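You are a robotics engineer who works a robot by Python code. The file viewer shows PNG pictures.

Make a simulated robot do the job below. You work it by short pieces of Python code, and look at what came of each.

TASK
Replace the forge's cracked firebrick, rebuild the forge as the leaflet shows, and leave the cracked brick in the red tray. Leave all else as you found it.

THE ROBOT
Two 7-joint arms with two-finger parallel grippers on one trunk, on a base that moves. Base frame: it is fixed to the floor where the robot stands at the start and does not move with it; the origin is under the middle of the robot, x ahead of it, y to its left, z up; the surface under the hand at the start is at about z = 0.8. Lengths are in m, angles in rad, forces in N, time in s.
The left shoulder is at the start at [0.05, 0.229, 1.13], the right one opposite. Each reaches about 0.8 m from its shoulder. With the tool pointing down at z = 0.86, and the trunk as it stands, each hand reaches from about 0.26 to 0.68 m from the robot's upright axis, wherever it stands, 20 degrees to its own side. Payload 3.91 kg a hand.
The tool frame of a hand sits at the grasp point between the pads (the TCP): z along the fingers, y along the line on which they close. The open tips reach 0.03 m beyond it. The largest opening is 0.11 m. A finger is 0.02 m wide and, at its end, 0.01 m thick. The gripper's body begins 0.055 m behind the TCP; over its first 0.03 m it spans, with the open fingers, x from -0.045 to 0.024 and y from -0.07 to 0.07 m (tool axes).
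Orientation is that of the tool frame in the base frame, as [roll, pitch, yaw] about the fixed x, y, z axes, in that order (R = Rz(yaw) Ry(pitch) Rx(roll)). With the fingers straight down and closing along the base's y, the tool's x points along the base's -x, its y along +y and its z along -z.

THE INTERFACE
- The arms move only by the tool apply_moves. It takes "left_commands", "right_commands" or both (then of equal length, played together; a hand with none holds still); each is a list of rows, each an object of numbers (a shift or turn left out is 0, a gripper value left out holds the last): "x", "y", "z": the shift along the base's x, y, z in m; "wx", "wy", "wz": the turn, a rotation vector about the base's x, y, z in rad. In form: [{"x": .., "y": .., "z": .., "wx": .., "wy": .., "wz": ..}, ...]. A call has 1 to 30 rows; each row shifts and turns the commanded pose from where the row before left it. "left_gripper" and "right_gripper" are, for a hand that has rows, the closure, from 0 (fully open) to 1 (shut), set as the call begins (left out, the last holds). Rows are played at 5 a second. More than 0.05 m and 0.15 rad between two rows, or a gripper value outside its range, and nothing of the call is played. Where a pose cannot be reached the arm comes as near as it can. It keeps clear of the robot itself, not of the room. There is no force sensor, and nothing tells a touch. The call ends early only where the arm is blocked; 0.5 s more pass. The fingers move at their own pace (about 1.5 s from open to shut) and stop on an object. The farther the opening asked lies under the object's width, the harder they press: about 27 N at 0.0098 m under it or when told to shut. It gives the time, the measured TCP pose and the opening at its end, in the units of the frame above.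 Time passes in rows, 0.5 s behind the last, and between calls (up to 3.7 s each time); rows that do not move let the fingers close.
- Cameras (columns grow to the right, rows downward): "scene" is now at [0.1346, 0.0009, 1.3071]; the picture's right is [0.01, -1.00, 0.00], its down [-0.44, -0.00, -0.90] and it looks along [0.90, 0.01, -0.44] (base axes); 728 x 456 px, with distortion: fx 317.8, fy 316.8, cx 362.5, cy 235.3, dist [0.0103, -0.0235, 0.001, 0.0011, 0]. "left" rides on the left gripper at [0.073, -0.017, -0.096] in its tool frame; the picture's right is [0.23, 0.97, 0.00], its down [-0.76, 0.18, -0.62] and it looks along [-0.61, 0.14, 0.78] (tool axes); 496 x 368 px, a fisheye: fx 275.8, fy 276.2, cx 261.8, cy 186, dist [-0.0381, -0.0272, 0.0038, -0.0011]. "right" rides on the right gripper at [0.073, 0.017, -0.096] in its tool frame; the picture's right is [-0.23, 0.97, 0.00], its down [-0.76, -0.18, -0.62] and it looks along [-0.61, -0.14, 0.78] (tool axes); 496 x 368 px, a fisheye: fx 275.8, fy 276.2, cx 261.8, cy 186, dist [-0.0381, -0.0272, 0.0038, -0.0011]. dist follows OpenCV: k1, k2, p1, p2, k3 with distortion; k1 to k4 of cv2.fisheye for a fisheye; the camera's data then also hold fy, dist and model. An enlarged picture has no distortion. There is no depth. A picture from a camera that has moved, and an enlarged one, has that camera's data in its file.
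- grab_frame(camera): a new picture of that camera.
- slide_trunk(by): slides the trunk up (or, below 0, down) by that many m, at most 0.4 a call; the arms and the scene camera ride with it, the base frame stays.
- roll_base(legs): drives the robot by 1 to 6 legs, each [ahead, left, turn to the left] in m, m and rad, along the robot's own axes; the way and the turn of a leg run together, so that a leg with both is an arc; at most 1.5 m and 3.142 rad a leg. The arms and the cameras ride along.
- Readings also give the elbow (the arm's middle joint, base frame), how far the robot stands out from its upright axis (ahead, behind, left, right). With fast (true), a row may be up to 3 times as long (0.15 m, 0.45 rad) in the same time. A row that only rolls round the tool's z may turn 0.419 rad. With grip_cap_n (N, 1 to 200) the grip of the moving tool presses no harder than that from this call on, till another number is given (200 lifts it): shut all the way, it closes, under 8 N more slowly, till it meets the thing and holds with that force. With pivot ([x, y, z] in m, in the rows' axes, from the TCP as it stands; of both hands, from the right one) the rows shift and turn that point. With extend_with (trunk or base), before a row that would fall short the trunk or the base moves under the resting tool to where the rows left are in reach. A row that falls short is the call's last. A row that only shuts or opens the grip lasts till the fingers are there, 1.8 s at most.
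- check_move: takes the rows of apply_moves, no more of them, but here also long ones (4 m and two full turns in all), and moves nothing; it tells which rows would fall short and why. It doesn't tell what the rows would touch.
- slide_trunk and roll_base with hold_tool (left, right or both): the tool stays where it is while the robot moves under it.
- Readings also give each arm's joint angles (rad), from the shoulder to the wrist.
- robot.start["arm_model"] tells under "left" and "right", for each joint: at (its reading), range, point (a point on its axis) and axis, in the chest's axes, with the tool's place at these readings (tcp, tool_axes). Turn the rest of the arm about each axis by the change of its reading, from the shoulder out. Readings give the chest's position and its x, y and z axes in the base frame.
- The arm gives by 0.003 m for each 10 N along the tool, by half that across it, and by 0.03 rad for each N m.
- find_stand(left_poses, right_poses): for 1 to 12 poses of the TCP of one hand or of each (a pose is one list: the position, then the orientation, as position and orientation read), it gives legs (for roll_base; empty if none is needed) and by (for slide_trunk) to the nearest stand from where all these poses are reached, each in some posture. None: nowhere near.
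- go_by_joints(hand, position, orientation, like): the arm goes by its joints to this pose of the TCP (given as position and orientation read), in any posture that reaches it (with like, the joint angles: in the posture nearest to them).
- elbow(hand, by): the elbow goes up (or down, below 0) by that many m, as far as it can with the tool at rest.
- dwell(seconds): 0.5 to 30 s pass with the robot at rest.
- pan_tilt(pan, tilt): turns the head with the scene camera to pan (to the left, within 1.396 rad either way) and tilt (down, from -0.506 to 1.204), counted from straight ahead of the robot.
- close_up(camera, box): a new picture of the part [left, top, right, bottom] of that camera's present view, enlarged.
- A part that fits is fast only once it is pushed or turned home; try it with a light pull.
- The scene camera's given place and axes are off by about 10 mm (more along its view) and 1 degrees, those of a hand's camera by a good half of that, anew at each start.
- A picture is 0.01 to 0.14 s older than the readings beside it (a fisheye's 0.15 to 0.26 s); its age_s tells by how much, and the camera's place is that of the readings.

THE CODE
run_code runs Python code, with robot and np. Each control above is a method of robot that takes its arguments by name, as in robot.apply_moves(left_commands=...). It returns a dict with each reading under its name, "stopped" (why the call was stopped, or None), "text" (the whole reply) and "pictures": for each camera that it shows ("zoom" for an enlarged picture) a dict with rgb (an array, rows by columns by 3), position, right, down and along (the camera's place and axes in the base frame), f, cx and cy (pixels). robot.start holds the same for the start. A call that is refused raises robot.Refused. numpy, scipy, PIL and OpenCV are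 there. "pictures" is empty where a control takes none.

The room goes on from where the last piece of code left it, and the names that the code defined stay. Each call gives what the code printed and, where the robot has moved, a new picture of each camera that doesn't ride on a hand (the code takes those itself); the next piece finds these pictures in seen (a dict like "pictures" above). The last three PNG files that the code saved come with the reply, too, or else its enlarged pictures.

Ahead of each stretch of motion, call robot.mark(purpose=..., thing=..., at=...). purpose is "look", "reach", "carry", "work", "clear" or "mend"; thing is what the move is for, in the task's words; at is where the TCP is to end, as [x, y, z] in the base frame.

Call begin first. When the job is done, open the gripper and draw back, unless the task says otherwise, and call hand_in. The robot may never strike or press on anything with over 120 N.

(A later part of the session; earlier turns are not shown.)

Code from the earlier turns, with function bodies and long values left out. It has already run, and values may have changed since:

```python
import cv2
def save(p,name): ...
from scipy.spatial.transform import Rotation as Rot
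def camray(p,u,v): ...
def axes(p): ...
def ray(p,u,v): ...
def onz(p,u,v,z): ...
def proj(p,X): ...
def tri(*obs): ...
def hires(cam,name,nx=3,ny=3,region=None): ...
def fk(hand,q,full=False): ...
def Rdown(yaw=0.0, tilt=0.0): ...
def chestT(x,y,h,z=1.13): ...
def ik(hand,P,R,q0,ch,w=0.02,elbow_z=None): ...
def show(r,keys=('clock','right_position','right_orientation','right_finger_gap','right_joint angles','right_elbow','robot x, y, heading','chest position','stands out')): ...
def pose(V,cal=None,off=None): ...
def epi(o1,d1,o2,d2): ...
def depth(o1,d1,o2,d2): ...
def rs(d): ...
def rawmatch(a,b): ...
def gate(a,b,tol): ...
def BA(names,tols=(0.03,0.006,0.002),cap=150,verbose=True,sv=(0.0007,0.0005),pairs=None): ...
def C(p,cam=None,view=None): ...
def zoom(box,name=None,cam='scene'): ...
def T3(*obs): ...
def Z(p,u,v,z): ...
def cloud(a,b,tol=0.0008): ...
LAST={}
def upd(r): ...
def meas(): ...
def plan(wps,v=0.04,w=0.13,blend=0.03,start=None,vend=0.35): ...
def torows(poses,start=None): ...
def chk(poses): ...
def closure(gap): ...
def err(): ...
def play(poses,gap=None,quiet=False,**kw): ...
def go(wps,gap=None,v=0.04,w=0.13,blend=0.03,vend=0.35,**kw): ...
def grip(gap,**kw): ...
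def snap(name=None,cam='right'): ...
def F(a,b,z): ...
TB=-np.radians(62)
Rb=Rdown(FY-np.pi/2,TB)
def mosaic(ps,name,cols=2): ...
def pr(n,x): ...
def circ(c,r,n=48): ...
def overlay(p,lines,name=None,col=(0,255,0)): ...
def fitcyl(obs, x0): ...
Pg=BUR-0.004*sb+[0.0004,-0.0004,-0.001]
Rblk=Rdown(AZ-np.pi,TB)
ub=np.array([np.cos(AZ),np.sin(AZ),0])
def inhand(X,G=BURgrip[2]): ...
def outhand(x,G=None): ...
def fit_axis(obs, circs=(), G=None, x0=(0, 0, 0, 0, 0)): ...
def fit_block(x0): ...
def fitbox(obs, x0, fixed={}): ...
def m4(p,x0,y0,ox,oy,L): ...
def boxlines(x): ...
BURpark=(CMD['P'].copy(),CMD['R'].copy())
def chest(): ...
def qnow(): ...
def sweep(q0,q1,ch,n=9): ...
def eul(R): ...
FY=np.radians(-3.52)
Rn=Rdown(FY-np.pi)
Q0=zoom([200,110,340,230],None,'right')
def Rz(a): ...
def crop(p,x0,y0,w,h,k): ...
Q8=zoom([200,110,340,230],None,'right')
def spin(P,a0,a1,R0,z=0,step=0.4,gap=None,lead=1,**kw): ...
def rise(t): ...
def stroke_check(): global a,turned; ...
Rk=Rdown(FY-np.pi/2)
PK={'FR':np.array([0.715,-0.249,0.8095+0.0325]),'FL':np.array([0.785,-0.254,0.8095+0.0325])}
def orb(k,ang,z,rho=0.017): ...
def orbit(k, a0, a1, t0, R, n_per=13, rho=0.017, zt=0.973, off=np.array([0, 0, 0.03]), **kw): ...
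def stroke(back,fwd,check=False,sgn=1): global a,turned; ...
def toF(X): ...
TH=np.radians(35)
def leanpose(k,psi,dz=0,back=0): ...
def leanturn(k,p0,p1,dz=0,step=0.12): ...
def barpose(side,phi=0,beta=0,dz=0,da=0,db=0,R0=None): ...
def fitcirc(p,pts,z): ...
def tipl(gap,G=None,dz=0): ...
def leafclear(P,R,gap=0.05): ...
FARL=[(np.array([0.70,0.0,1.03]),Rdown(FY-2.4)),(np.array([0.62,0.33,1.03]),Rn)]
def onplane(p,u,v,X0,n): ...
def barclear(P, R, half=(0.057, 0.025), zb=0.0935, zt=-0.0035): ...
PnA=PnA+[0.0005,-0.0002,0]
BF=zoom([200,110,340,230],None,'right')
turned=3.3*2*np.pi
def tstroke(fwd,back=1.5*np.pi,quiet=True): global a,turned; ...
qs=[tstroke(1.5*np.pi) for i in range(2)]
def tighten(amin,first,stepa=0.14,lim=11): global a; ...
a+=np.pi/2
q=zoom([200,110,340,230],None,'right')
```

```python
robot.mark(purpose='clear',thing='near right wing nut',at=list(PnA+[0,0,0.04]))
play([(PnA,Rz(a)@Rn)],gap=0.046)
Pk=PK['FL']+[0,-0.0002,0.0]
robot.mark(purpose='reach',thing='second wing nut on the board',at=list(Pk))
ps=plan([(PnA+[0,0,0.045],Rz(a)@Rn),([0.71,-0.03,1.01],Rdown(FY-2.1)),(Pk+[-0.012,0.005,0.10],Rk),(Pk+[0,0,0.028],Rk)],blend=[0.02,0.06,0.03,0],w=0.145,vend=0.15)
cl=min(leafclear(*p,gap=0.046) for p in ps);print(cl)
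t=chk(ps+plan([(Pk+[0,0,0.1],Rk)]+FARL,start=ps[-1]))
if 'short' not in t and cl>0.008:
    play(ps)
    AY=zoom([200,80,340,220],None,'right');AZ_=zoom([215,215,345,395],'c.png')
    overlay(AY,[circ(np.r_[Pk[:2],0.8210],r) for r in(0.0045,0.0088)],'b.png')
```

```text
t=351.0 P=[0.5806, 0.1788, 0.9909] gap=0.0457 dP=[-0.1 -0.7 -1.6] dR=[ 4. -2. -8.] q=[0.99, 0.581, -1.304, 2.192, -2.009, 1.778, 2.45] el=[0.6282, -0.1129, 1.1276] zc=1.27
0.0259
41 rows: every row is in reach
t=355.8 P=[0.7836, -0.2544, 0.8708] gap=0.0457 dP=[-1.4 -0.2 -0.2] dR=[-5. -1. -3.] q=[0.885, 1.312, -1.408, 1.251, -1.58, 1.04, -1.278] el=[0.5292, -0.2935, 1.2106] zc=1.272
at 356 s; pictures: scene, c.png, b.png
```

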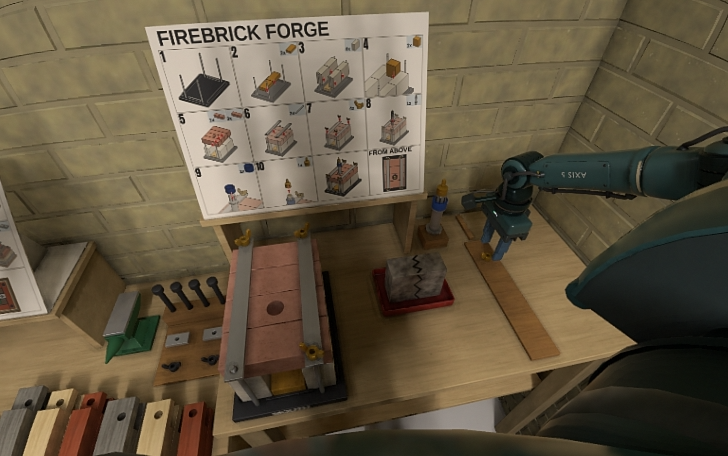

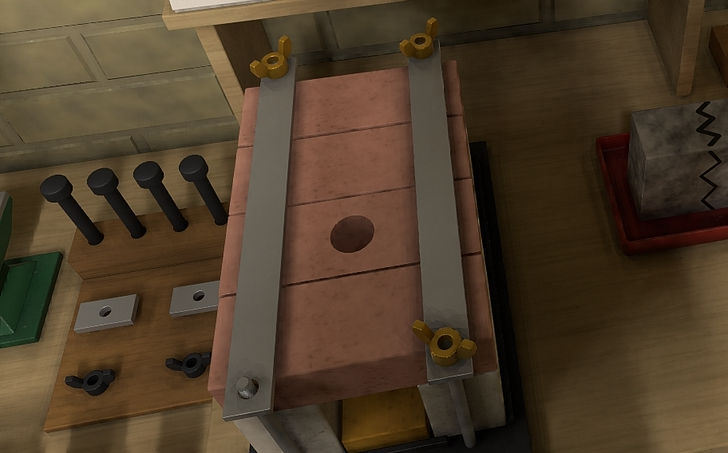

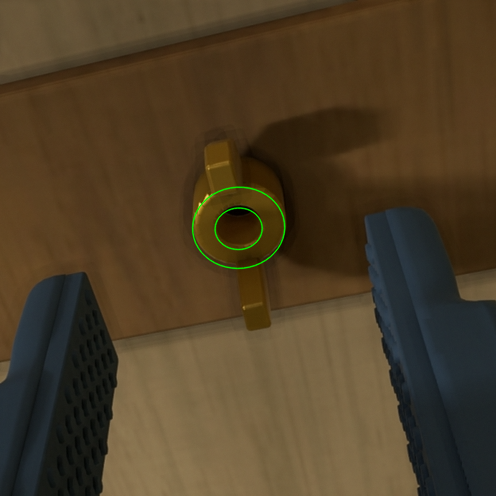

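```python
Pk=Pk+[0,0.0004,0]
go([(Pk,Rk)],v=0.015,vend=0.25)
play([(Pk,Rk)]*3,gap=0.0)
BA_=zoom([200,110,340,230],None,'right')
PnA=np.array([0.5872,0.2886,0.9925]);a=4.7
robot.mark(purpose='carry',thing='wing nut onto the near left rod',at=list(PnA+[0,0,0.005]))
ps=plan([(Pk+[-0.012,0.005,0.10],Rk),([0.71,-0.03,1.02],Rz(2.4)@Rn),(PnA+[0.02,-0.05,0.05],Rz(4.1)@Rn),(PnA+[0,0,0.028],Rz(a)@Rn),(PnA+[0,0,0.014],Rz(a)@Rn)],blend=[0.03,0.06,0.02,0.006,0],w=0.145,vend=0.15)
cl=min(leafclear(*p,gap=0.02) for p in ps);print(cl)
if 'short' not in chk(ps) and cl>0.008:
    play(ps)
    BB=zoom([200,110,340,230],None,'right');BD=zoom([240,125,300,185],None,'right')
    P,R=meas();nc=Z(BB,236,243,P[2]-0.0335+0.0115);print(nc)
    mosaic([BA_,overlay(BD,[circ(np.r_[nc[:2],0.959],0.004),circ(nc,0.0044)])],'a.png');BC=zoom([205,335,265,390],'b.png')
```

```text
t=356.9 P=[0.7826, -0.2541, 0.8425] gap=0.0457 dP=[-2.4 -0.3 -0.5] dR=[-5. -1. -3.] q=[0.843, 1.26, -1.417, 1.182, -1.567, 0.986, -1.3] el=[0.5323, -0.2852, 1.1983] zc=1.272
t=358.3 P=[0.7837, -0.253, 0.8433] gap=0.0169 dP=[-1.3  0.8  0.3] dR=[-5. -1. -3.] q=[0.843, 1.257, -1.417, 1.176, -1.569, 0.988, -1.302] el=[0.5342, -0.2866, 1.2003] zc=1.272
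0.0281
27 rows: every row is in reach
t=364.1 P=[0.5859, 0.2868, 1.0059] gap=0.0169 dP=[-1.3 -1.8 -0.6] dR=[ 2. -2. -5.] q=[1.323, 0.255, -1.56, 1.859, -1.819, 1.588, -2.731] el=[0.665, -0.0036, 1.1935] zc=1.2704
[0.5869 0.2899 0.9839]
at 364 s; pictures: scene, a.png, b.png
```

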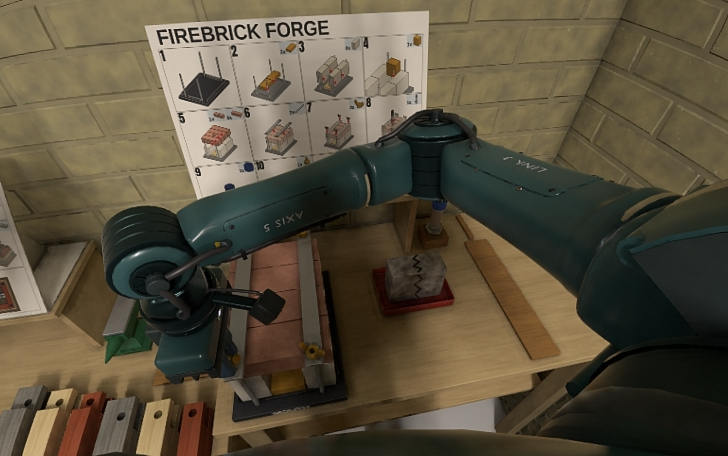

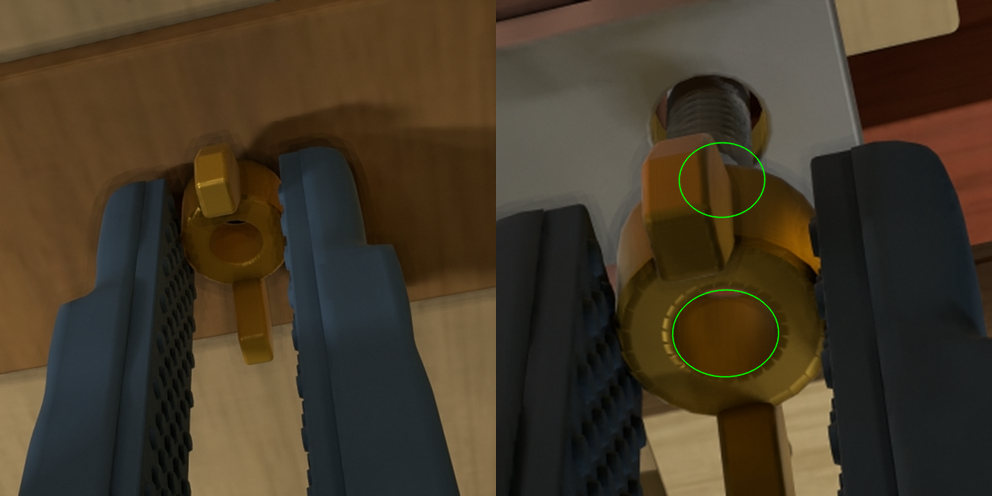

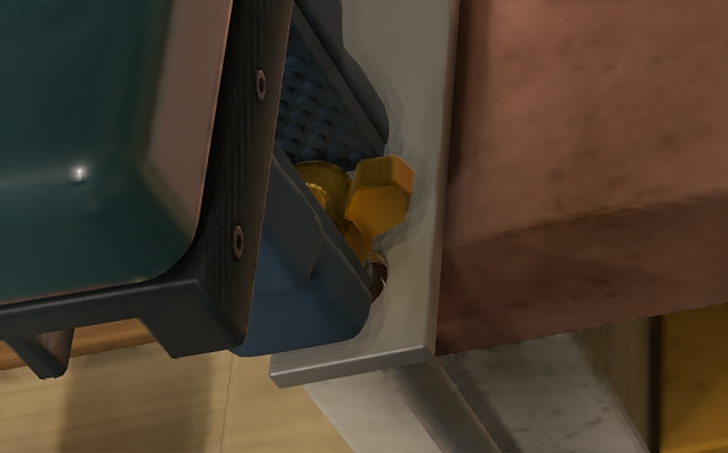

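```python
print(BB['position'],BB['age_s'],BD['age_s'],meas()[0]+meas()[1]@np.array([0.073,0.017,-0.096]))
r=upd(robot.dwell(seconds=0.5));print(err())
BB=zoom([200,110,340,230],None,'right');BD=zoom([240,125,300,185],None,'right');print(BB['position'])
P,R=meas();nc=Z(BB,236,243,P[2]-0.0335+0.0115);print(nc)
overlay(BD,[circ(np.r_[nc[:2],0.959],0.004),circ(nc,0.0044)],'a.png');BC=zoom([205,335,265,390],'b.png')
```

```text
[0.5633 0.2166 1.1034] 0.23 0.23 [0.563  0.2152 1.1017]
(array([-1.6, -1.7, -0.5]), array([ 1.8707, -1.7427, -7.3807]))
[0.5629 0.2167 1.1036]
[0.5865 0.29   0.984 ]
at 365 s; pictures: scene, a.png, b.png
```

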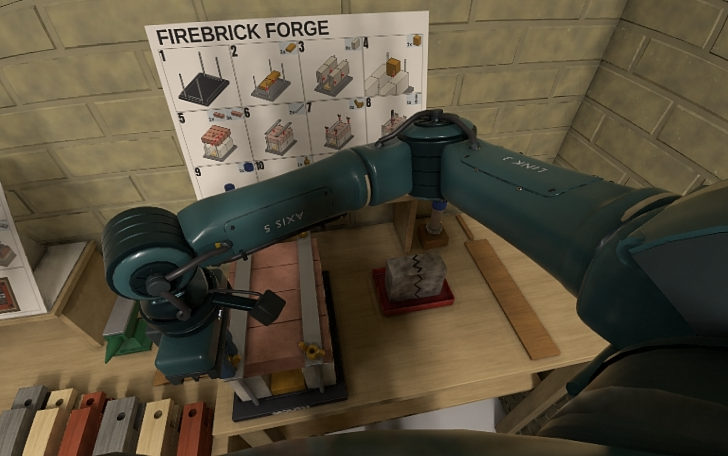

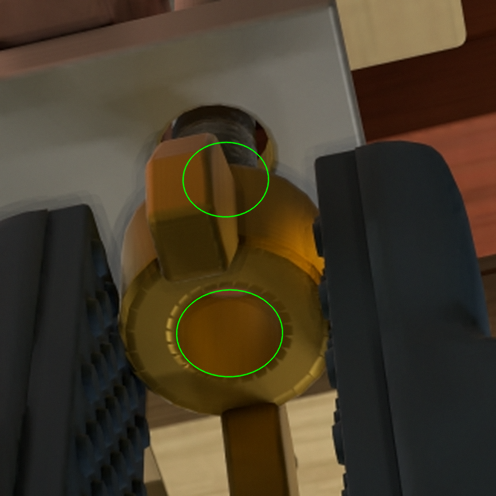

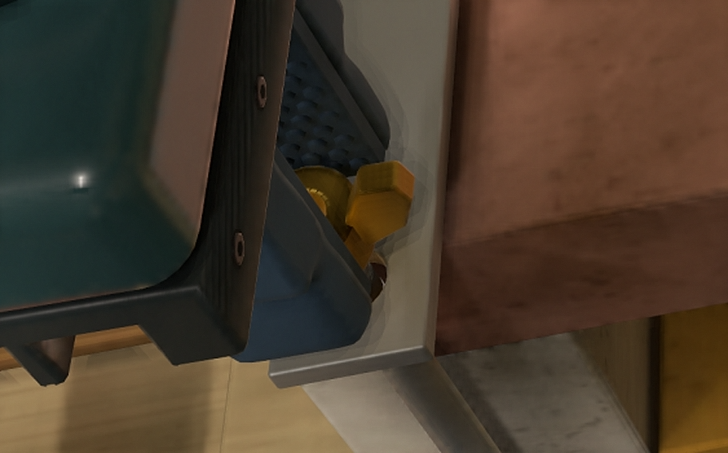

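```python
def toolpic(p):
    q=dict(p);A=np.array([[-0.2281,0.9736,0],[-0.7616,-0.1783,-0.6231],[-0.6066,-0.1424,0.7822]]).T
    U,_,Vt=np.linalg.svd(A);A=U@Vt
    q.update(position=np.array([0.073,0.017,-0.096]),right=A[:,0],down=A[:,1],along=A[:,2],view=None);return C(q)
# exact mount from stored views
print([np.round(Rot.from_euler('xyz',LAST['right_orientation']).as_matrix().T@np.array(BD[k]),4) for k in('right','down','along')])
def TZ(p,u,v,z): return onz(toolpic(p),u,v,z)
print('nut top',TZ(BD,230,333,0.022),'hole',TZ(BD,219,157,0.0468),'rod sides',TZ(BD,172,140,0.048),TZ(BD,260,140,0.048))
print('ref: on the rod at the start',TZ(Q8,236,243,0.0215),TZ(BF,236,243,0.022))
```

```text
[array([-0.2256,  0.9743,  0.0014]), array([-0.7631, -0.1759, -0.6219]), array([-0.6056, -0.1413,  0.7831])]
nut top [-0.0007 -0.0002  0.022 ] hole [ 0.0016 -0.0003  0.0468] rod sides [ 0.0037 -0.0042  0.048 ] [0.0018 0.0037 0.048 ]
ref: on the rod at the start [-0.0004 -0.0002  0.0215] [-0.0008 -0.0003  0.022 ]
at 365 s; pictures: none, as the robot has not moved
```

```python
Pset=PnA+[0,-0.001,0]
play([(Pset+[0,0,z],Rz(a)@Rn) for z in(0.011,0.0085,0.0065,0.0045,0.0032)])
if meas()[0][2]<0.9992:
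    robot.mark(purpose='work',thing='screw down near left wing nut',at=list(PnA))
    PnA=PnA+[-0.0002,-0.0003,0]
    spin(PnA,a,a-1.5*np.pi,Rn,0.003,step=0.33,lead=0);a-=1.5*np.pi
BF=zoom([200,110,340,230],None,'right')
mosaic([BF,crop(BF,172,150,124,124,4)],'a.png')
```

```text
t=365.7 P=[0.5858, 0.2886, 0.9961] gap=0.0169 dP=[-1.4  1.   0.4] dR=[ 4. -1. -7.] q=[1.309, 0.257, -1.574, 1.854, -1.836, 1.571, -2.735] el=[0.6623, -0.0067, 1.1922] zc=1.2704
t=369.4 P=[0.5864, 0.2882, 0.9951] gap=0.0169 dP=[-0.6 -0.1 -0.4] dR=[  3.  -5. -18.] q=[1.119, 0.239, -1.389, 1.848, -1.986, 1.745, 1.923] el=[0.6451, -0.0059, 1.1388] zc=1.2717
at 369 s; pictures: scene, a.png
```

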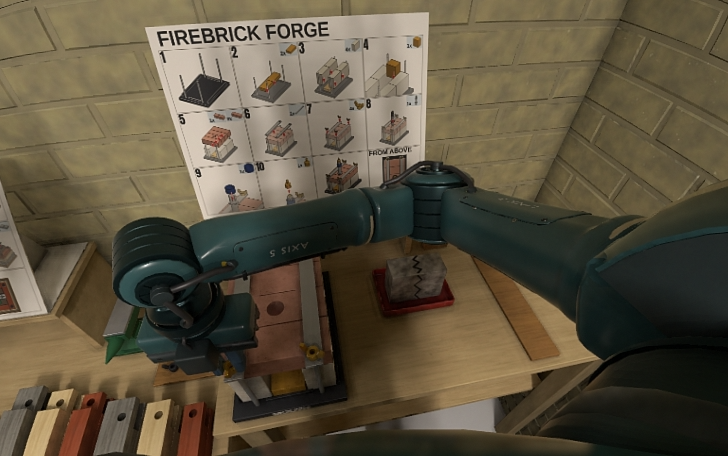

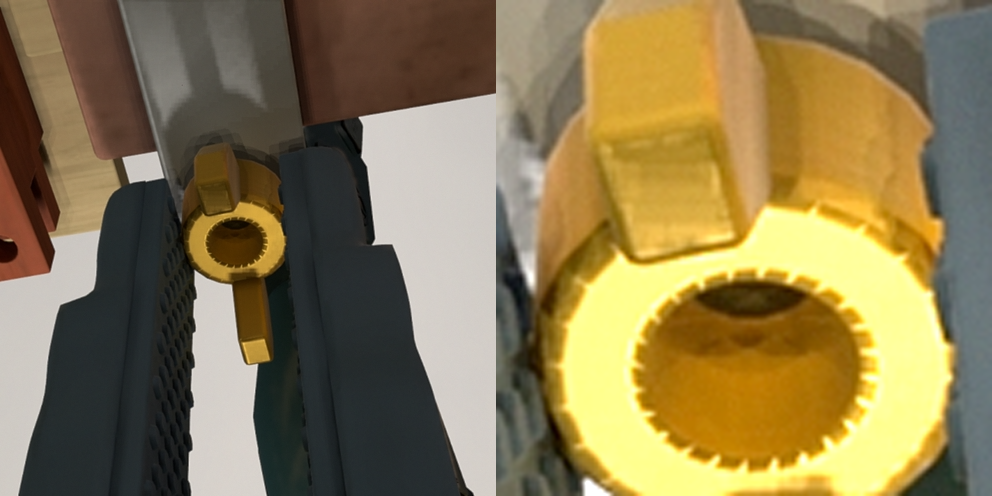

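```python
turned=3.3*2*np.pi
qs=[tstroke(1.5*np.pi) for i in range(4)]
mosaic([qs[0],qs[3]]+[crop(q,172,150,124,124,4) for q in (qs[0],qs[3])],'a.png')
```

```text
t=376.9 P=[0.5865, 0.2876, 0.9949] gap=0.0363 dP=[-0.5 -0.7 -1. ] dR=[ 2. -1. -9.] q=[1.14, 0.243, -1.414, 1.845, -1.965, 1.723, 1.923] el=[0.6505, -0.0008, 1.145] zc=1.2717
turns up 2.55 a -0.01
t=384.8 P=[0.5868, 0.2887, 0.9941] gap=0.0167 dP=[-0.2  0.4 -0.9] dR=[ 2. -5. -2.] q=[1.129, 0.241, -1.408, 1.848, -1.979, 1.728, 1.915] el=[0.6454, -0.002, 1.1457] zc=1.2722
turns up 1.8 a -0.01
t=392.4 P=[0.5877, 0.289, 0.9932] gap=0.0366 dP=[ 0.7  0.7 -0.9] dR=[  2.   1. -10.] q=[1.141, 0.244, -1.421, 1.843, -1.963, 1.712, 1.923] el=[0.6477, -0.0055, 1.1487] zc=1.2722
turns up 1.05 a -0.01
t=400.2 P=[0.5863, 0.2884, 0.9923] gap=0.0169 dP=[-0.7  0.1 -0.8] dR=[ -1.  -6. -10.] q=[1.147, 0.244, -1.429, 1.843, -1.965, 1.709, 1.927] el=[0.648, -0.0035, 1.1493] zc=1.2722
turns up 0.3 a -0.01
at 400 s; pictures: scene, a.png
```

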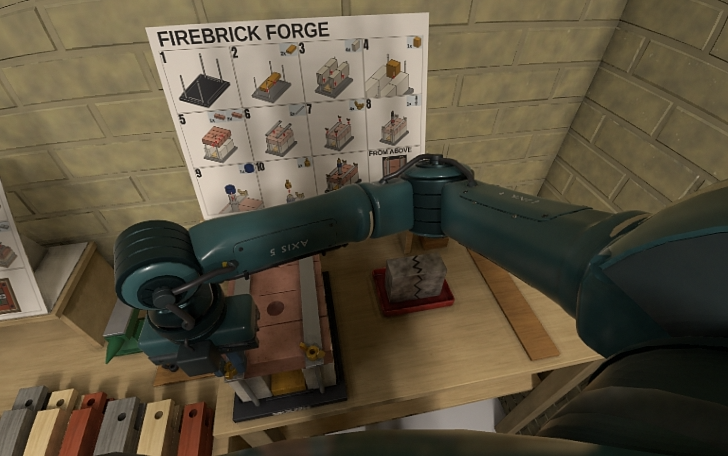

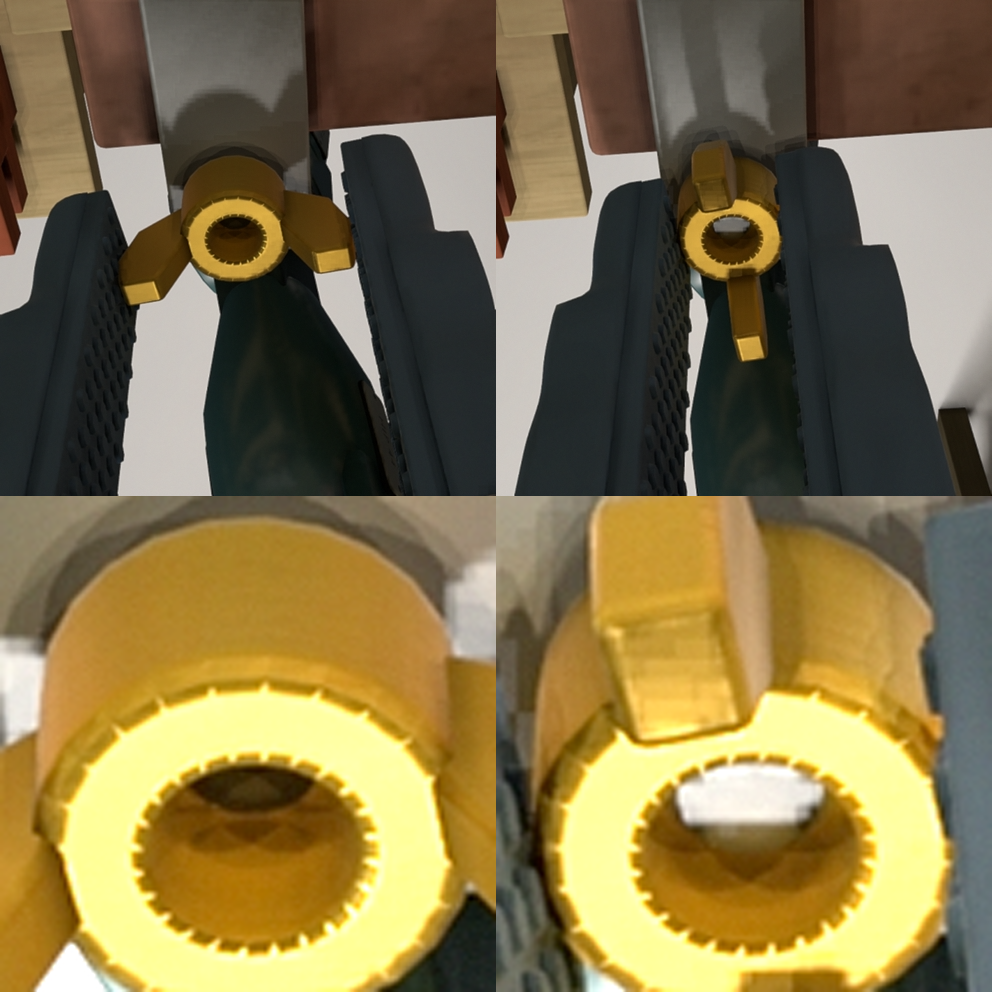

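```python
play([(PnA,Rz(a)@Rn)],gap=0.05,quiet=True)
spin(PnA,a,a+np.pi/2,Rn,0,lead=0,quiet=True);a+=np.pi/2
play([(PnA,Rz(a)@Rn)]*3,gap=0.0)
tighten(-0.9,1.62,lim=10)
q=zoom([200,110,340,230],None,'right');mosaic([q,crop(q,172,150,124,124,4)],'a.png')
```

```text
t=403.6 P=[0.5862, 0.2889, 0.9917] gap=0.0367 dP=[-0.8  0.6 -0.8] dR=[-2. -2. -7.] q=[1.292, 0.251, -1.576, 1.84, -1.854, 1.574, 0.4] el=[0.6608, -0.0017, 1.1867] zc=1.2721
t=405.2 P=[0.5861, 0.289, 0.9914] gap=0.0367 dP=[-0.9  0.7 -1.1] dR=[-3. -2. -6.] q=[1.145, 0.243, -1.428, 1.841, -1.965, 1.71, 1.97] el=[0.6478, -0.0003, 1.1499] zc=1.2722
[(-0.2, np.float64(-2.0), 0.0367), (-0.34, np.float64(-8.0), 0.0367), (-0.48, np.float64(4.0), 0.0367)]
at 407 s; pictures: scene, a.png
```

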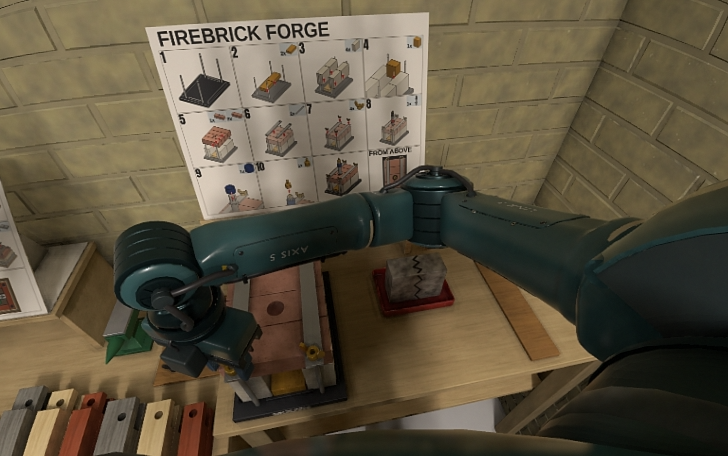

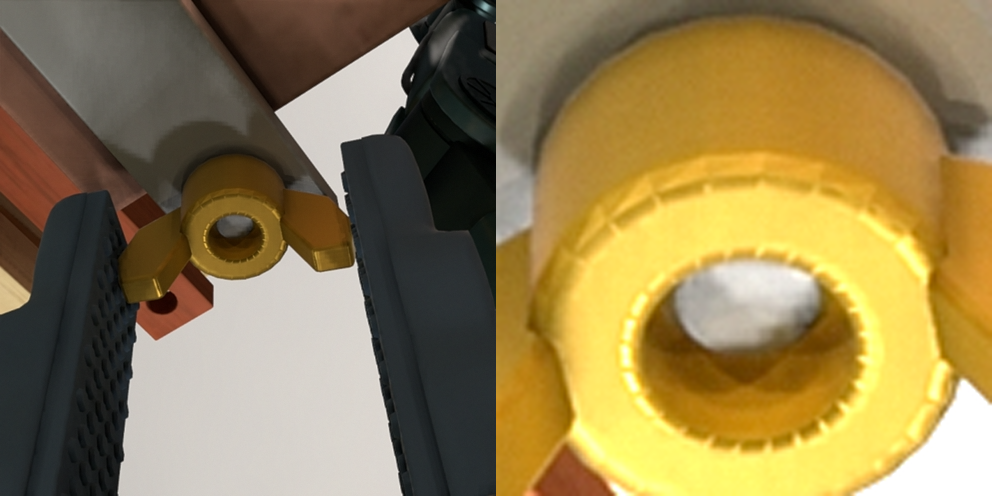

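```python
spin(PnA,a,a-0.13,Rn,0,lead=0);a-=0.13
q=zoom([200,110,340,230],None,'right');mosaic([q,crop(q,172,150,124,124,4)],'a.png')
```

```text
t=407.5 P=[0.5866, 0.2891, 0.9914] gap=0.0367 dP=[-0.4  0.8 -1.1] dR=[ 4. -1. 10.] q=[1.082, 0.234, -1.367, 1.845, -2.014, 1.761, 2.482] el=[0.6385, -0.0051, 1.1318] zc=1.2721
at 407 s; pictures: scene, a.png
```

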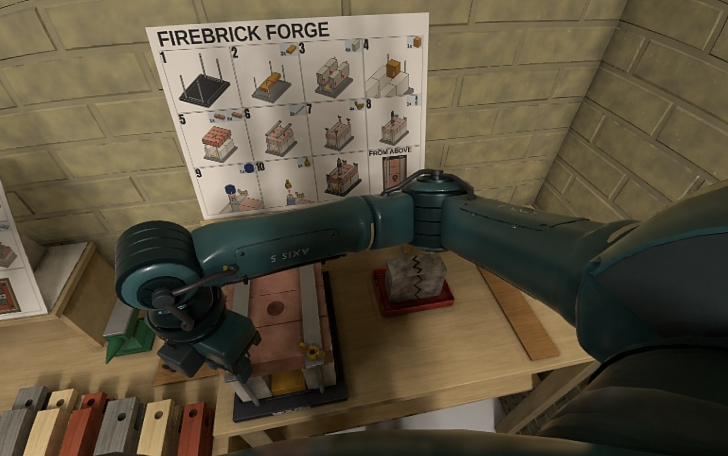

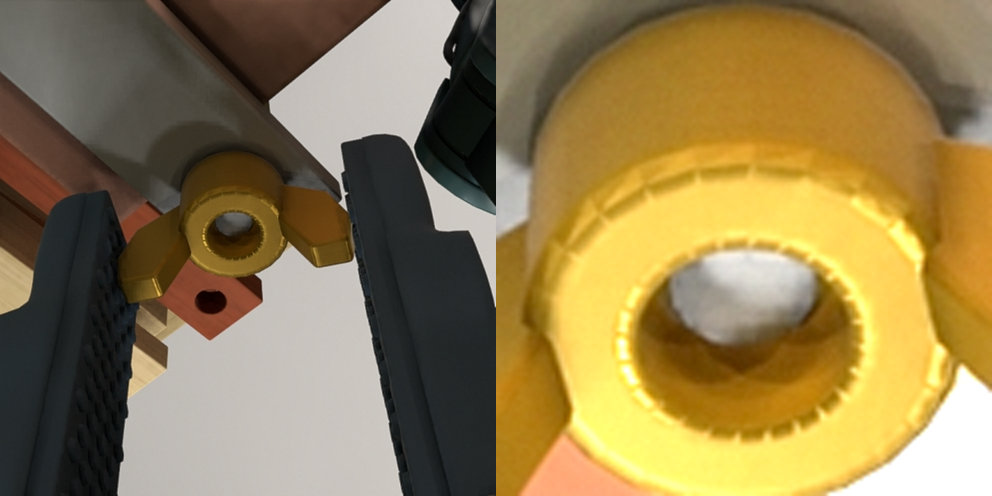

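```python
def wingang(p,uv1,uv2,z=0.981):
    dv=Z(p,*uv1,z)-Z(p,*uv2,z);return (np.arctan2(dv[1],dv[0])-FY)%np.pi-np.pi/2,np.linalg.norm(dv)
print(wingang(AZ_,(254,66),(284,39)),wingang(AZ_,(404,42),(432,21)))
mosaic([dict(rgb=cv2.resize(np.asarray(AZ_['rgb'])[5:95,x:x+100],None,fx=6,fy=6,interpolation=cv2.INTER_CUBIC)) for x in(225,370)],'a.png')
robot.mark(purpose='clear',thing='near left wing nut',at=list(PnA+[0,0,0.04]))
play([(PnA,Rz(a)@Rn)],gap=0.046)
```

```text
(np.float64(0.8991414268885682), np.float64(0.03165782002207792)) (np.float64(0.7129048186464653), np.float64(0.029255685253191548))
t=408.0 P=[0.5839, 0.2893, 0.9914] gap=0.0456 dP=[-3.1  1.  -1.1] dR=[ 4.  1. -9.] q=[1.079, 0.234, -1.365, 1.847, -2.016, 1.763, 2.498] el=[0.6385, -0.0051, 1.1318] zc=1.2722
at 408 s; pictures: scene, a.png
```

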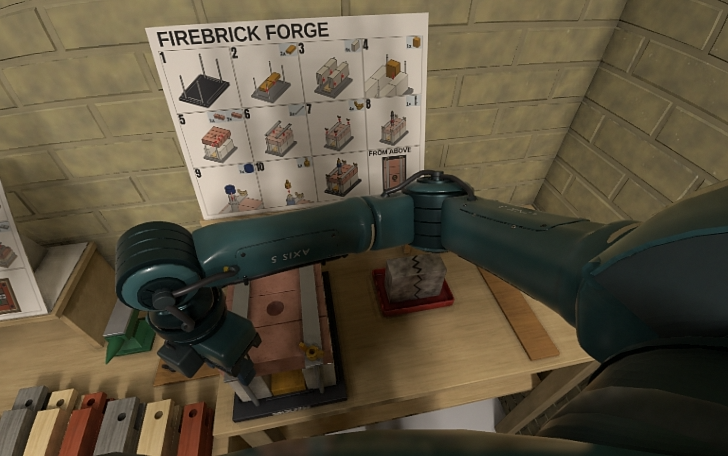

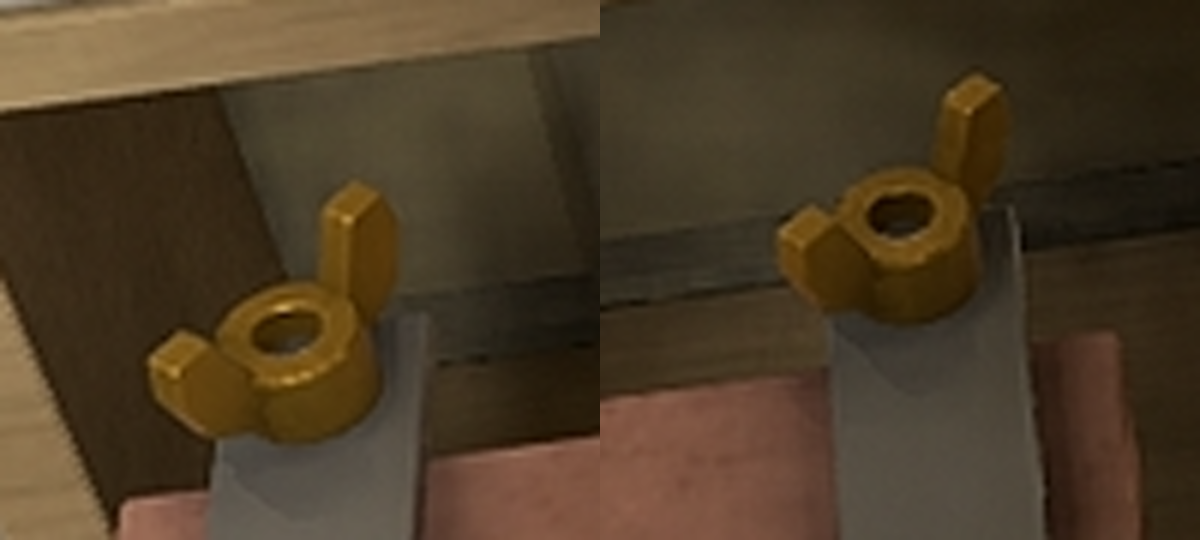

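```python
def prelean(k,psi):
    P,R=leanpose(k,psi,back=0.03);return P+0.012*np.array([-np.cos(psi+FY),-np.sin(psi+FY),0]),R
BURIN=False
psi=0.87
robot.mark(purpose='reach',thing='rear left wing nut',at=list(leanpose('BL',psi)[0]))
ps=plan([(PnA+[0,0,0.045],Rz(a)@Rn),([0.72,0.25,1.05],Rdown(FY-np.pi+0.45,-0.4)),prelean('BL',psi),leanpose('BL',psi)],blend=[0.02,0.05,0.012,0],v=0.035,vend=0.12)
cl=[leafclear(*p,gap=0.044) for p in ps];print(cl[-6:])
t=chk(ps+leanturn('BL',psi,-0.6))
print([leafclear(*p,gap=0.037) for p in leanturn('BL',psi,-0.6)])
```

```text
[0.073, 0.0466, 0.0206, 0.0047, 0.0014, 0.0031]
30 rows: every row is in reach
[0.008, 0.01, 0.01, 0.01, 0.01, 0.0116, 0.0148, 0.0162, 0.0129, 0.01, 0.01, 0.01, 0.01]
at 408 s; pictures: scene
```

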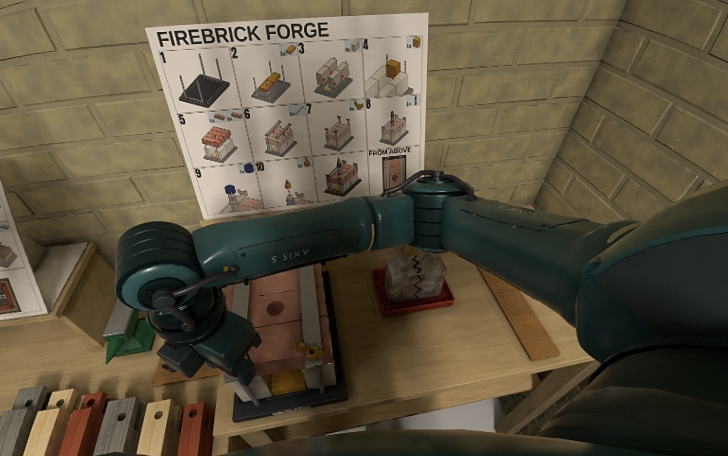

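```python
def prelean(k,psi):
    P,R=leanpose(k,psi,back=0.018);return P+0.02*np.array([-np.cos(psi+FY),-np.sin(psi+FY),0]),R
psi=0.80
ps=plan([(PnA+[0,0,0.045],Rz(a)@Rn),([0.72,0.25,1.05],Rdown(FY-np.pi+0.45,-0.4)),prelean('BL',psi),leanpose('BL',psi)],blend=[0.02,0.05,0.012,0],v=0.035,vend=0.12)
cl=min(leafclear(*p,gap=0.045) for p in ps);print(cl)
def tightback(k,psi,lim=10,pmin=-0.66):
    play([leanpose(k,psi)]*2,gap=0.0)
    robot.mark(purpose='work',thing='tighten rear wing nut',at=list(leanpose(k,-0.4)[0]))
    play(leanturn(k,psi,0.0));base=err()[1][2];psi=0.0;log=[]
    while psi-0.125>=pmin:
        psi-=0.125;play([leanpose(k,psi)],quiet=True);e=err();log.append((round(psi,2),np.round(e[1],0),LAST['right_finger_gap']))
        if e[1][2]-base>lim: break
    print(log);zoom([190,70,350,230],'a.png','right');return psi
if cl>0.002:
    play(ps)
    psi=tightback('BL',psi)
```

```text
0.0027
t=411.8 P=[0.8212, 0.2657, 0.9943] gap=0.0456 dP=[-0.5 -0.4 -0.7] dR=[-1. -1. -5.] q=[1.293, 0.546, -1.567, 1.597, -2.238, 0.969, 0.792] el=[0.6587, -0.094, 1.1924] zc=1.2697
t=412.6 P=[0.8209, 0.2657, 0.9951] gap=0.0364 dP=[-0.8 -0.4  0.1] dR=[-2. -2. -7.] q=[1.293, 0.548, -1.567, 1.597, -2.239, 0.97, 0.792] el=[0.6585, -0.0921, 1.1963] zc=1.2697
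t=414.4 P=[0.8171, 0.2754, 0.9946] gap=0.0364 dP=[-1.4  0.  -0.4] dR=[-2. -4. -4.] q=[1.255, 0.286, -1.52, 1.456, -2.484, 1.492, 1.587] el=[0.6597, -0.0158, 1.1753] zc=1.2708
[(-0.12, array([ 2., -2.,  2.]), 0.0367), (-0.25, array([-2., -3., -0.]), 0.0367), (-0.38, array([-2., -8.,  3.]), 0.0367), (-0.5, array([-6.,  2., -5.]), 0.0366), (-0.62, array([-0.,  3., -5.]), 0.0359)]
at 417 s; pictures: scene, a.png
```

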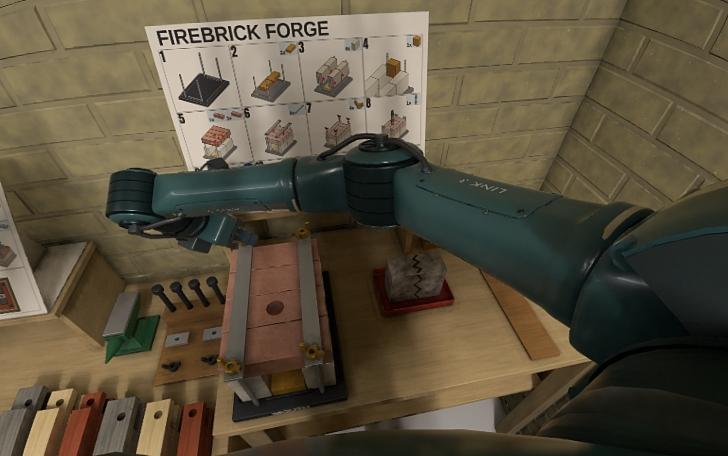

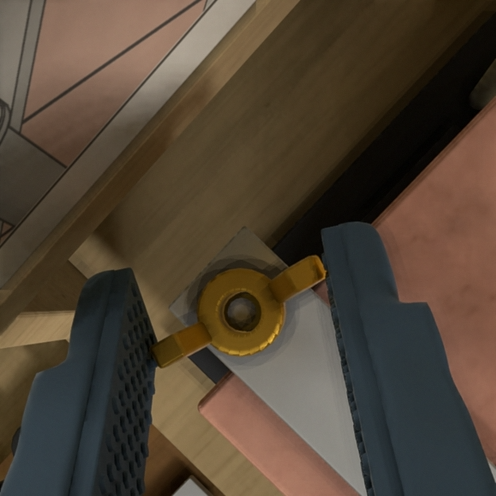

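```python
robot.mark(purpose='clear',thing='rear left wing nut',at=list(prelean('BL',psi)[0]))
play([leanpose('BL',psi)],gap=0.046)
p2=0.72
robot.mark(purpose='reach',thing='rear right wing nut',at=list(leanpose('BR',p2)[0]))
Pw,Rw=prelean('BL',psi)
ps=plan([(Pw+[0,0,0.008],Rw),([0.765,0.21,1.035],Rdown(FY-np.pi+0.1,-TH)),prelean('BR',p2),leanpose('BR',p2)],blend=[0.012,0.04,0.012,0],v=0.035,vend=0.12)
cl=min(leafclear(*p,gap=0.046) for p in ps);print(cl,[np.round(p[0],3) for p in ps])
if cl>0.002 and 'short' not in chk(ps+leanturn('BR',p2,-0.5)):
    play(ps)
    play([leanpose('BR',p2)]*2,gap=0.0)
    robot.mark(purpose='work',thing='tighten rear right wing nut',at=list(leanpose('BR',-0.45)[0]))
    play(leanturn('BR',p2,-0.3)+leanturn('BR',-0.3,-0.48,step=0.07));psi=-0.48
    r=upd(robot.dwell(seconds=0.5))
    zoom([190,70,350,230],'a.png','right')
```

```text
t=418.2 P=[0.8201, 0.2824, 0.9938] gap=0.0457 dP=[-1.2 -0.2 -1.2] dR=[-0.  3. -5.] q=[1.288, 0.021, -1.513, 1.042, -2.391, 1.738, 1.998] el=[0.6428, 0.0651, 1.1823] zc=1.2708
0.0049 [array([0.812, 0.29 , 1.004]), array([0.796, 0.296, 1.018]), array([0.79 , 0.281, 1.022]), array([0.785, 0.265, 1.025]), array([0.779, 0.249, 1.028]), array([0.774, 0.234, 1.03 ]), array([0.772, 0.218, 1.03 ]), array([0.772, 0.203, 1.029]), array([0.773, 0.189, 1.027]), array([0.777, 0.174, 1.022]), array([0.782, 0.16 , 1.017]), array([0.787, 0.146, 1.012]), array([0.801, 0.147, 1.003]), array([0.811, 0.155, 0.997]), array([0.814, 0.157, 0.995])]
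26 rows: every row is in reach
t=421.4 P=[0.8118, 0.1576, 0.9956] gap=0.0457 dP=[-1.7  0.2  0.6] dR=[ 2.  1. -5.] q=[1.368, 0.867, -1.696, 1.843, -2.239, 0.885, 0.867] el=[0.6314, -0.1841, 1.2243] zc=1.2696
t=422.4 P=[0.8119, 0.1573, 0.9957] gap=0.0365 dP=[-1.6 -0.1  0.7] dR=[ 2.  1. -5.] q=[1.368, 0.869, -1.696, 1.843, -2.239, 0.887, 0.867] el=[0.6314, -0.1841, 1.2243] zc=1.2696
t=425.2 P=[0.8103, 0.1717, 0.9937] gap=0.0365 dP=[-2.4  0.1 -1.3] dR=[ 3. -2.  5.] q=[1.274, 0.459, -1.55, 1.599, -2.4, 1.716, 1.976] el=[0.6602, -0.0681, 1.1838] zc=1.2694
at 426 s; pictures: scene, a.png
```

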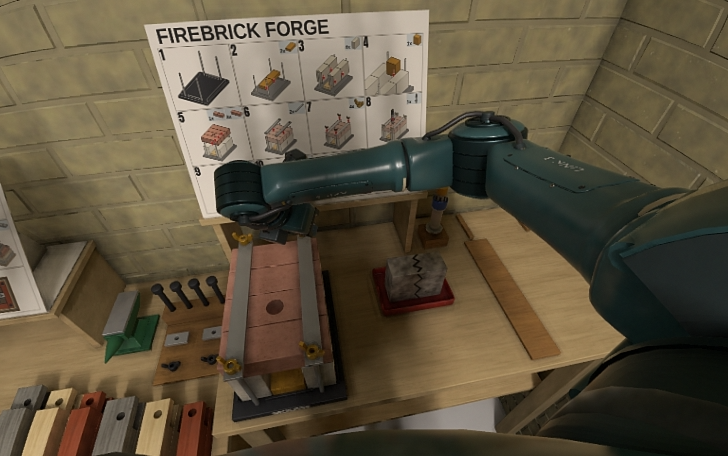

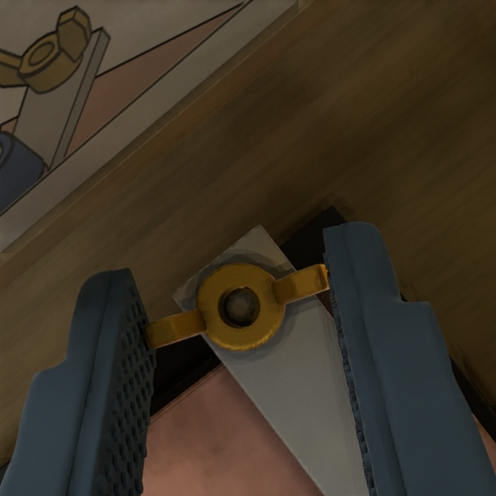

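```python
robot.mark(purpose='clear',thing='rear right wing nut',at=list(prelean('BR',psi)[0]))
play([leanpose('BR',psi)],gap=0.048)
BURIN=True
Pbp,Rbp=BURpark;Ppre=Pbp-0.072*ub+[0,0,0.012]
robot.mark(purpose='reach',thing='burner in its block',at=list(Pbp))
Pw,Rw=prelean('BR',psi)
ps=plan([(Pw+[0,0,0.008],Rw),([0.765,-0.03,1.02],Rdown(FY-np.pi+0.05,-0.35)),([0.80,-0.22,0.965],Rdown(0.5-np.pi,-0.65)),(Ppre,Rbp)],blend=[0.012,0.06,0.04,0],vend=0.15)
cl=[leafclear(*p,gap=0.056) for p in ps];print(cl,[np.round(p[0],3) for p in ps])
ret=plan([(Pbp,Rbp),(Pbp+[0,0,0.06],Rbp),([0.82,-0.18,1.0],Rblk),([0.74,0.0,1.06],Rdown(1.15-np.pi,TB)),(Pg+[0,0,0.07],Rb),(Pg,Rb)],start=ps[-1])
chk(ps);chk(ps+ret+plan([(Pg+[0,-0.08,0.02],Rb),([0.62,0.2,1.15],Rn),([0.62,0.33,1.15],Rn)],start=ret[-1]))
q=qnow();ch=chest()
for P_,R_ in ps+ret:
    q,e1,e2,el=ik('right',P_,R_,q,ch,w=0.01)
    print(np.round(q,2),el.round(2),e1)
```

```text
t=426.5 P=[0.8113, 0.1712, 0.9941] gap=0.0474 dP=[-1.4 -0.4 -0.9] dR=[ 3. -1. -9.] q=[1.276, 0.456, -1.546, 1.592, -2.395, 1.723, 1.983] el=[0.6564, -0.0668, 1.1861] zc=1.2694
[0.0133, 0.0298, 0.0348, 0.0401, 0.0458, 0.0516, 0.0512, 0.0419, 0.0398, 0.0418, 0.0362, 0.0553, 0.0503, 0.045, 0.04, 0.0353, 0.0319, 0.0308] [array([0.801, 0.179, 1.006]), array([0.785, 0.17 , 1.018]), array([0.781, 0.132, 1.018]), array([0.777, 0.093, 1.019]), array([0.773, 0.054, 1.019]), array([0.77 , 0.015, 1.019]), array([ 0.769, -0.023,  1.016]), array([ 0.772, -0.062,  1.01 ]), array([ 0.778, -0.099,  1.   ]), array([ 0.784, -0.136,  0.989]), array([ 0.791, -0.172,  0.979]), array([ 0.798, -0.203,  0.966]), array([ 0.805, -0.213,  0.949]), array([ 0.812, -0.213,  0.931]), array([ 0.818, -0.209,  0.913]), array([ 0.823, -0.206,  0.899]), array([ 0.826, -0.204,  0.891]), array([ 0.827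, -0.204,  0.889])]
18 rows: every row is in reach
59 rows: every row is in reach
[ 1.29  0.44 -1.54  1.62 -2.38  1.76  2.  ] [ 0.66 -0.06  1.19] 0.0
[ 1.3   0.5  -1.53  1.73 -2.35  1.79  1.99] [ 0.66 -0.08  1.19] 0.0
[ 1.3   0.66 -1.52  1.86 -2.32  1.71  1.88] [ 0.65 -0.13  1.2 ] 0.0
[ 1.29  0.82 -1.51  1.96 -2.29  1.62  1.76] [ 0.64 -0.17  1.21] 0.0
[ 1.29  0.98 -1.5   2.03 -2.24  1.52  1.6 ] [ 0.61 -0.21  1.22] 0.0
[ 1.28  1.13 -1.5   2.07 -2.17  1.41  1.42] [ 0.58 -0.25  1.23] 0.0
[ 1.27  1.28 -1.5   2.09 -2.12  1.28  1.23] [ 0.55 -0.28  1.24] 0.0
[ 1.25  1.41 -1.51  2.07 -2.09  1.13  1.03] [ 0.52 -0.3   1.25] 0.0
[ 1.22  1.51 -1.54  2.03 -2.07  0.94  0.82] [ 0.49 -0.32  1.26] 0.0
[ 1.18  1.6  -1.58  1.96 -2.    0.74  0.59] [ 0.47 -0.33  1.26] 0.0
[ 1.15  1.65 -1.61  1.85 -1.82  0.56  0.26] [ 0.45 -0.33  1.27] 0.0
[ 1.15  1.66 -1.69  1.72 -1.46  0.39 -0.21] [ 0.45 -0.33  1.27] 0.0
[ 1.23  1.63 -1.86  1.62 -0.84  0.27 -0.89] [ 0.46 -0.33  1.26] 0.0
[ 1.15  1.57 -1.9   1.51  0.09  0.29 -1.84] [ 0.47 -0.32  1.26] 0.0
[ 0.99  1.48 -1.84  1.39  0.58  0.45 -2.33] [ 0.49 -0.32  1.24] 0.0
[ 0.9   1.41 -1.82  1.28  0.73  0.6  -2.48] [ 0.5  -0.31  1.22] 0.0
[ 0.85  1.36 -1.81  1.2   0.79  0.7  -2.53] [ 0.51 -0.3   1.21] 0.0
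[ 0.83  1.34 -1.81  1.18  0.8   0.73 -2.54] [ 0.51 -0.3   1.21] 0.0
[ 0.85  1.3  -1.8   1.15  0.8   0.71 -2.52] [ 0.52 -0.29  1.2 ] 0.0
[ 0.88  1.23 -1.8   1.09  0.78  0.67 -2.49] [ 0.54 -0.28  1.19] 0.0
[ 0.97  1.24 -1.81  1.14  0.72  0.6  -2.43] [ 0.54 -0.28  1.2 ] 0.0
[ 1.06  1.35 -1.82  1.29  0.63  0.52 -2.36] [ 0.52 -0.3   1.22] 0.0
[ 1.12  1.49 -1.82  1.45  0.49  0.45 -2.26] [ 0.49 -0.32  1.25] 0.0
[ 1.12  1.61 -1.76  1.59  0.29  0.4  -2.09] [ 0.46 -0.33  1.26] 0.0
[ 1.1   1.66 -1.7   1.71  0.14  0.38 -1.98] [ 0.45 -0.33  1.27] 0.0
[ 1.07  1.67 -1.64  1.8   0.01  0.37 -1.88] [ 0.45 -0.33  1.27] 0.0
[ 1.05  1.67 -1.58  1.89 -0.13  0.36 -1.76] [ 0.45 -0.33  1.28] 0.0
[ 1.02  1.66 -1.52  1.96 -0.28  0.35 -1.63] [ 0.45 -0.33  1.27] 0.0
[ 1.01  1.64 -1.47  2.03 -0.45  0.35 -1.47] [ 0.46 -0.33  1.27] 0.0
[ 1.02  1.58 -1.45  2.08 -0.64  0.33 -1.3 ] [ 0.47 -0.33  1.26] 0.0
[ 1.06  1.5  -1.48  2.12 -0.84  0.31 -1.1 ] [ 0.49 -0.32  1.25] 0.0
[ 1.13  1.41 -1.53  2.14 -1.05  0.3  -0.9 ] [ 0.51 -0.3   1.24] 0.0
[ 1.2   1.31 -1.59  2.14 -1.23  0.28 -0.71] [ 0.54 -0.29  1.23] 0.0
[ 1.25  1.2  -1.64  2.14 -1.39  0.28 -0.53] [ 0.57 -0.27  1.23] 0.0
[ 1.28  1.08 -1.67  2.11 -1.52  0.28 -0.4 ] [ 0.59 -0.24  1.22] 0.0
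[ 1.22  1.   -1.69  2.05 -1.54  0.23 -0.43] [ 0.6  -0.22  1.2 ] 0.0
[ 1.16  0.98 -1.69  2.   -1.5   0.2  -0.53] [ 0.6  -0.22  1.19] 0.0
[ 1.12  0.97 -1.68  1.97 -1.46  0.19 -0.6 ] [ 0.6  -0.22  1.18] 0.0
at 427 s; pictures: scene
```

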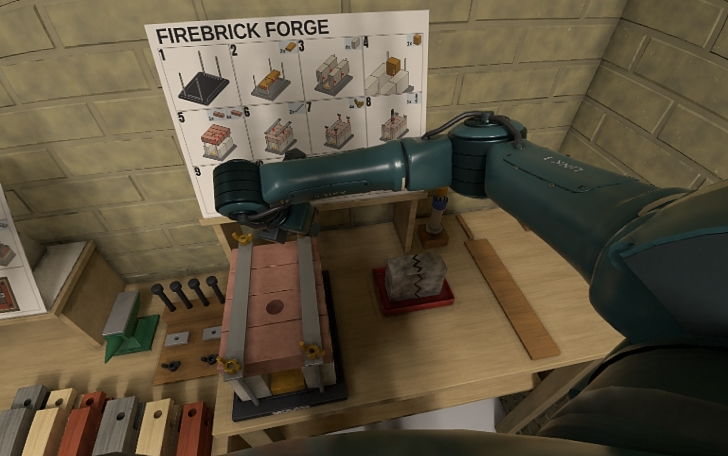

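```python
ps=plan([(Pw+[0,0,0.008],Rw),([0.765,-0.03,1.02],Rdown(FY-np.pi+0.05,-0.35)),([0.80,-0.22,0.965],Rdown(0.5-np.pi,-0.65)),(Ppre,Rbp)],blend=[0.012,0.06,0.04,0],w=0.09,vend=0.15)
play(ps,gap=0.056);r=upd(robot.dwell(seconds=0.5))
CA=zoom([150,0,350,200],'a.png','right');CB=zoom([412,170,472,255],'b.png');CC=zoom([245,280,305,330],'c.png')
```

```text
t=431.5 P=[0.8247, -0.2043, 0.8877] gap=0.0553 dP=[-2.2 -0.4 -0.9] dR=[ 2.  9. -4.] q=[0.97, 1.321, -2.009, 1.175, 0.897, 0.759, -2.58] el=[0.5239, -0.2924, 1.2127] zc=1.2732
at 432 s; pictures: scene, a.png, b.png, c.png
```

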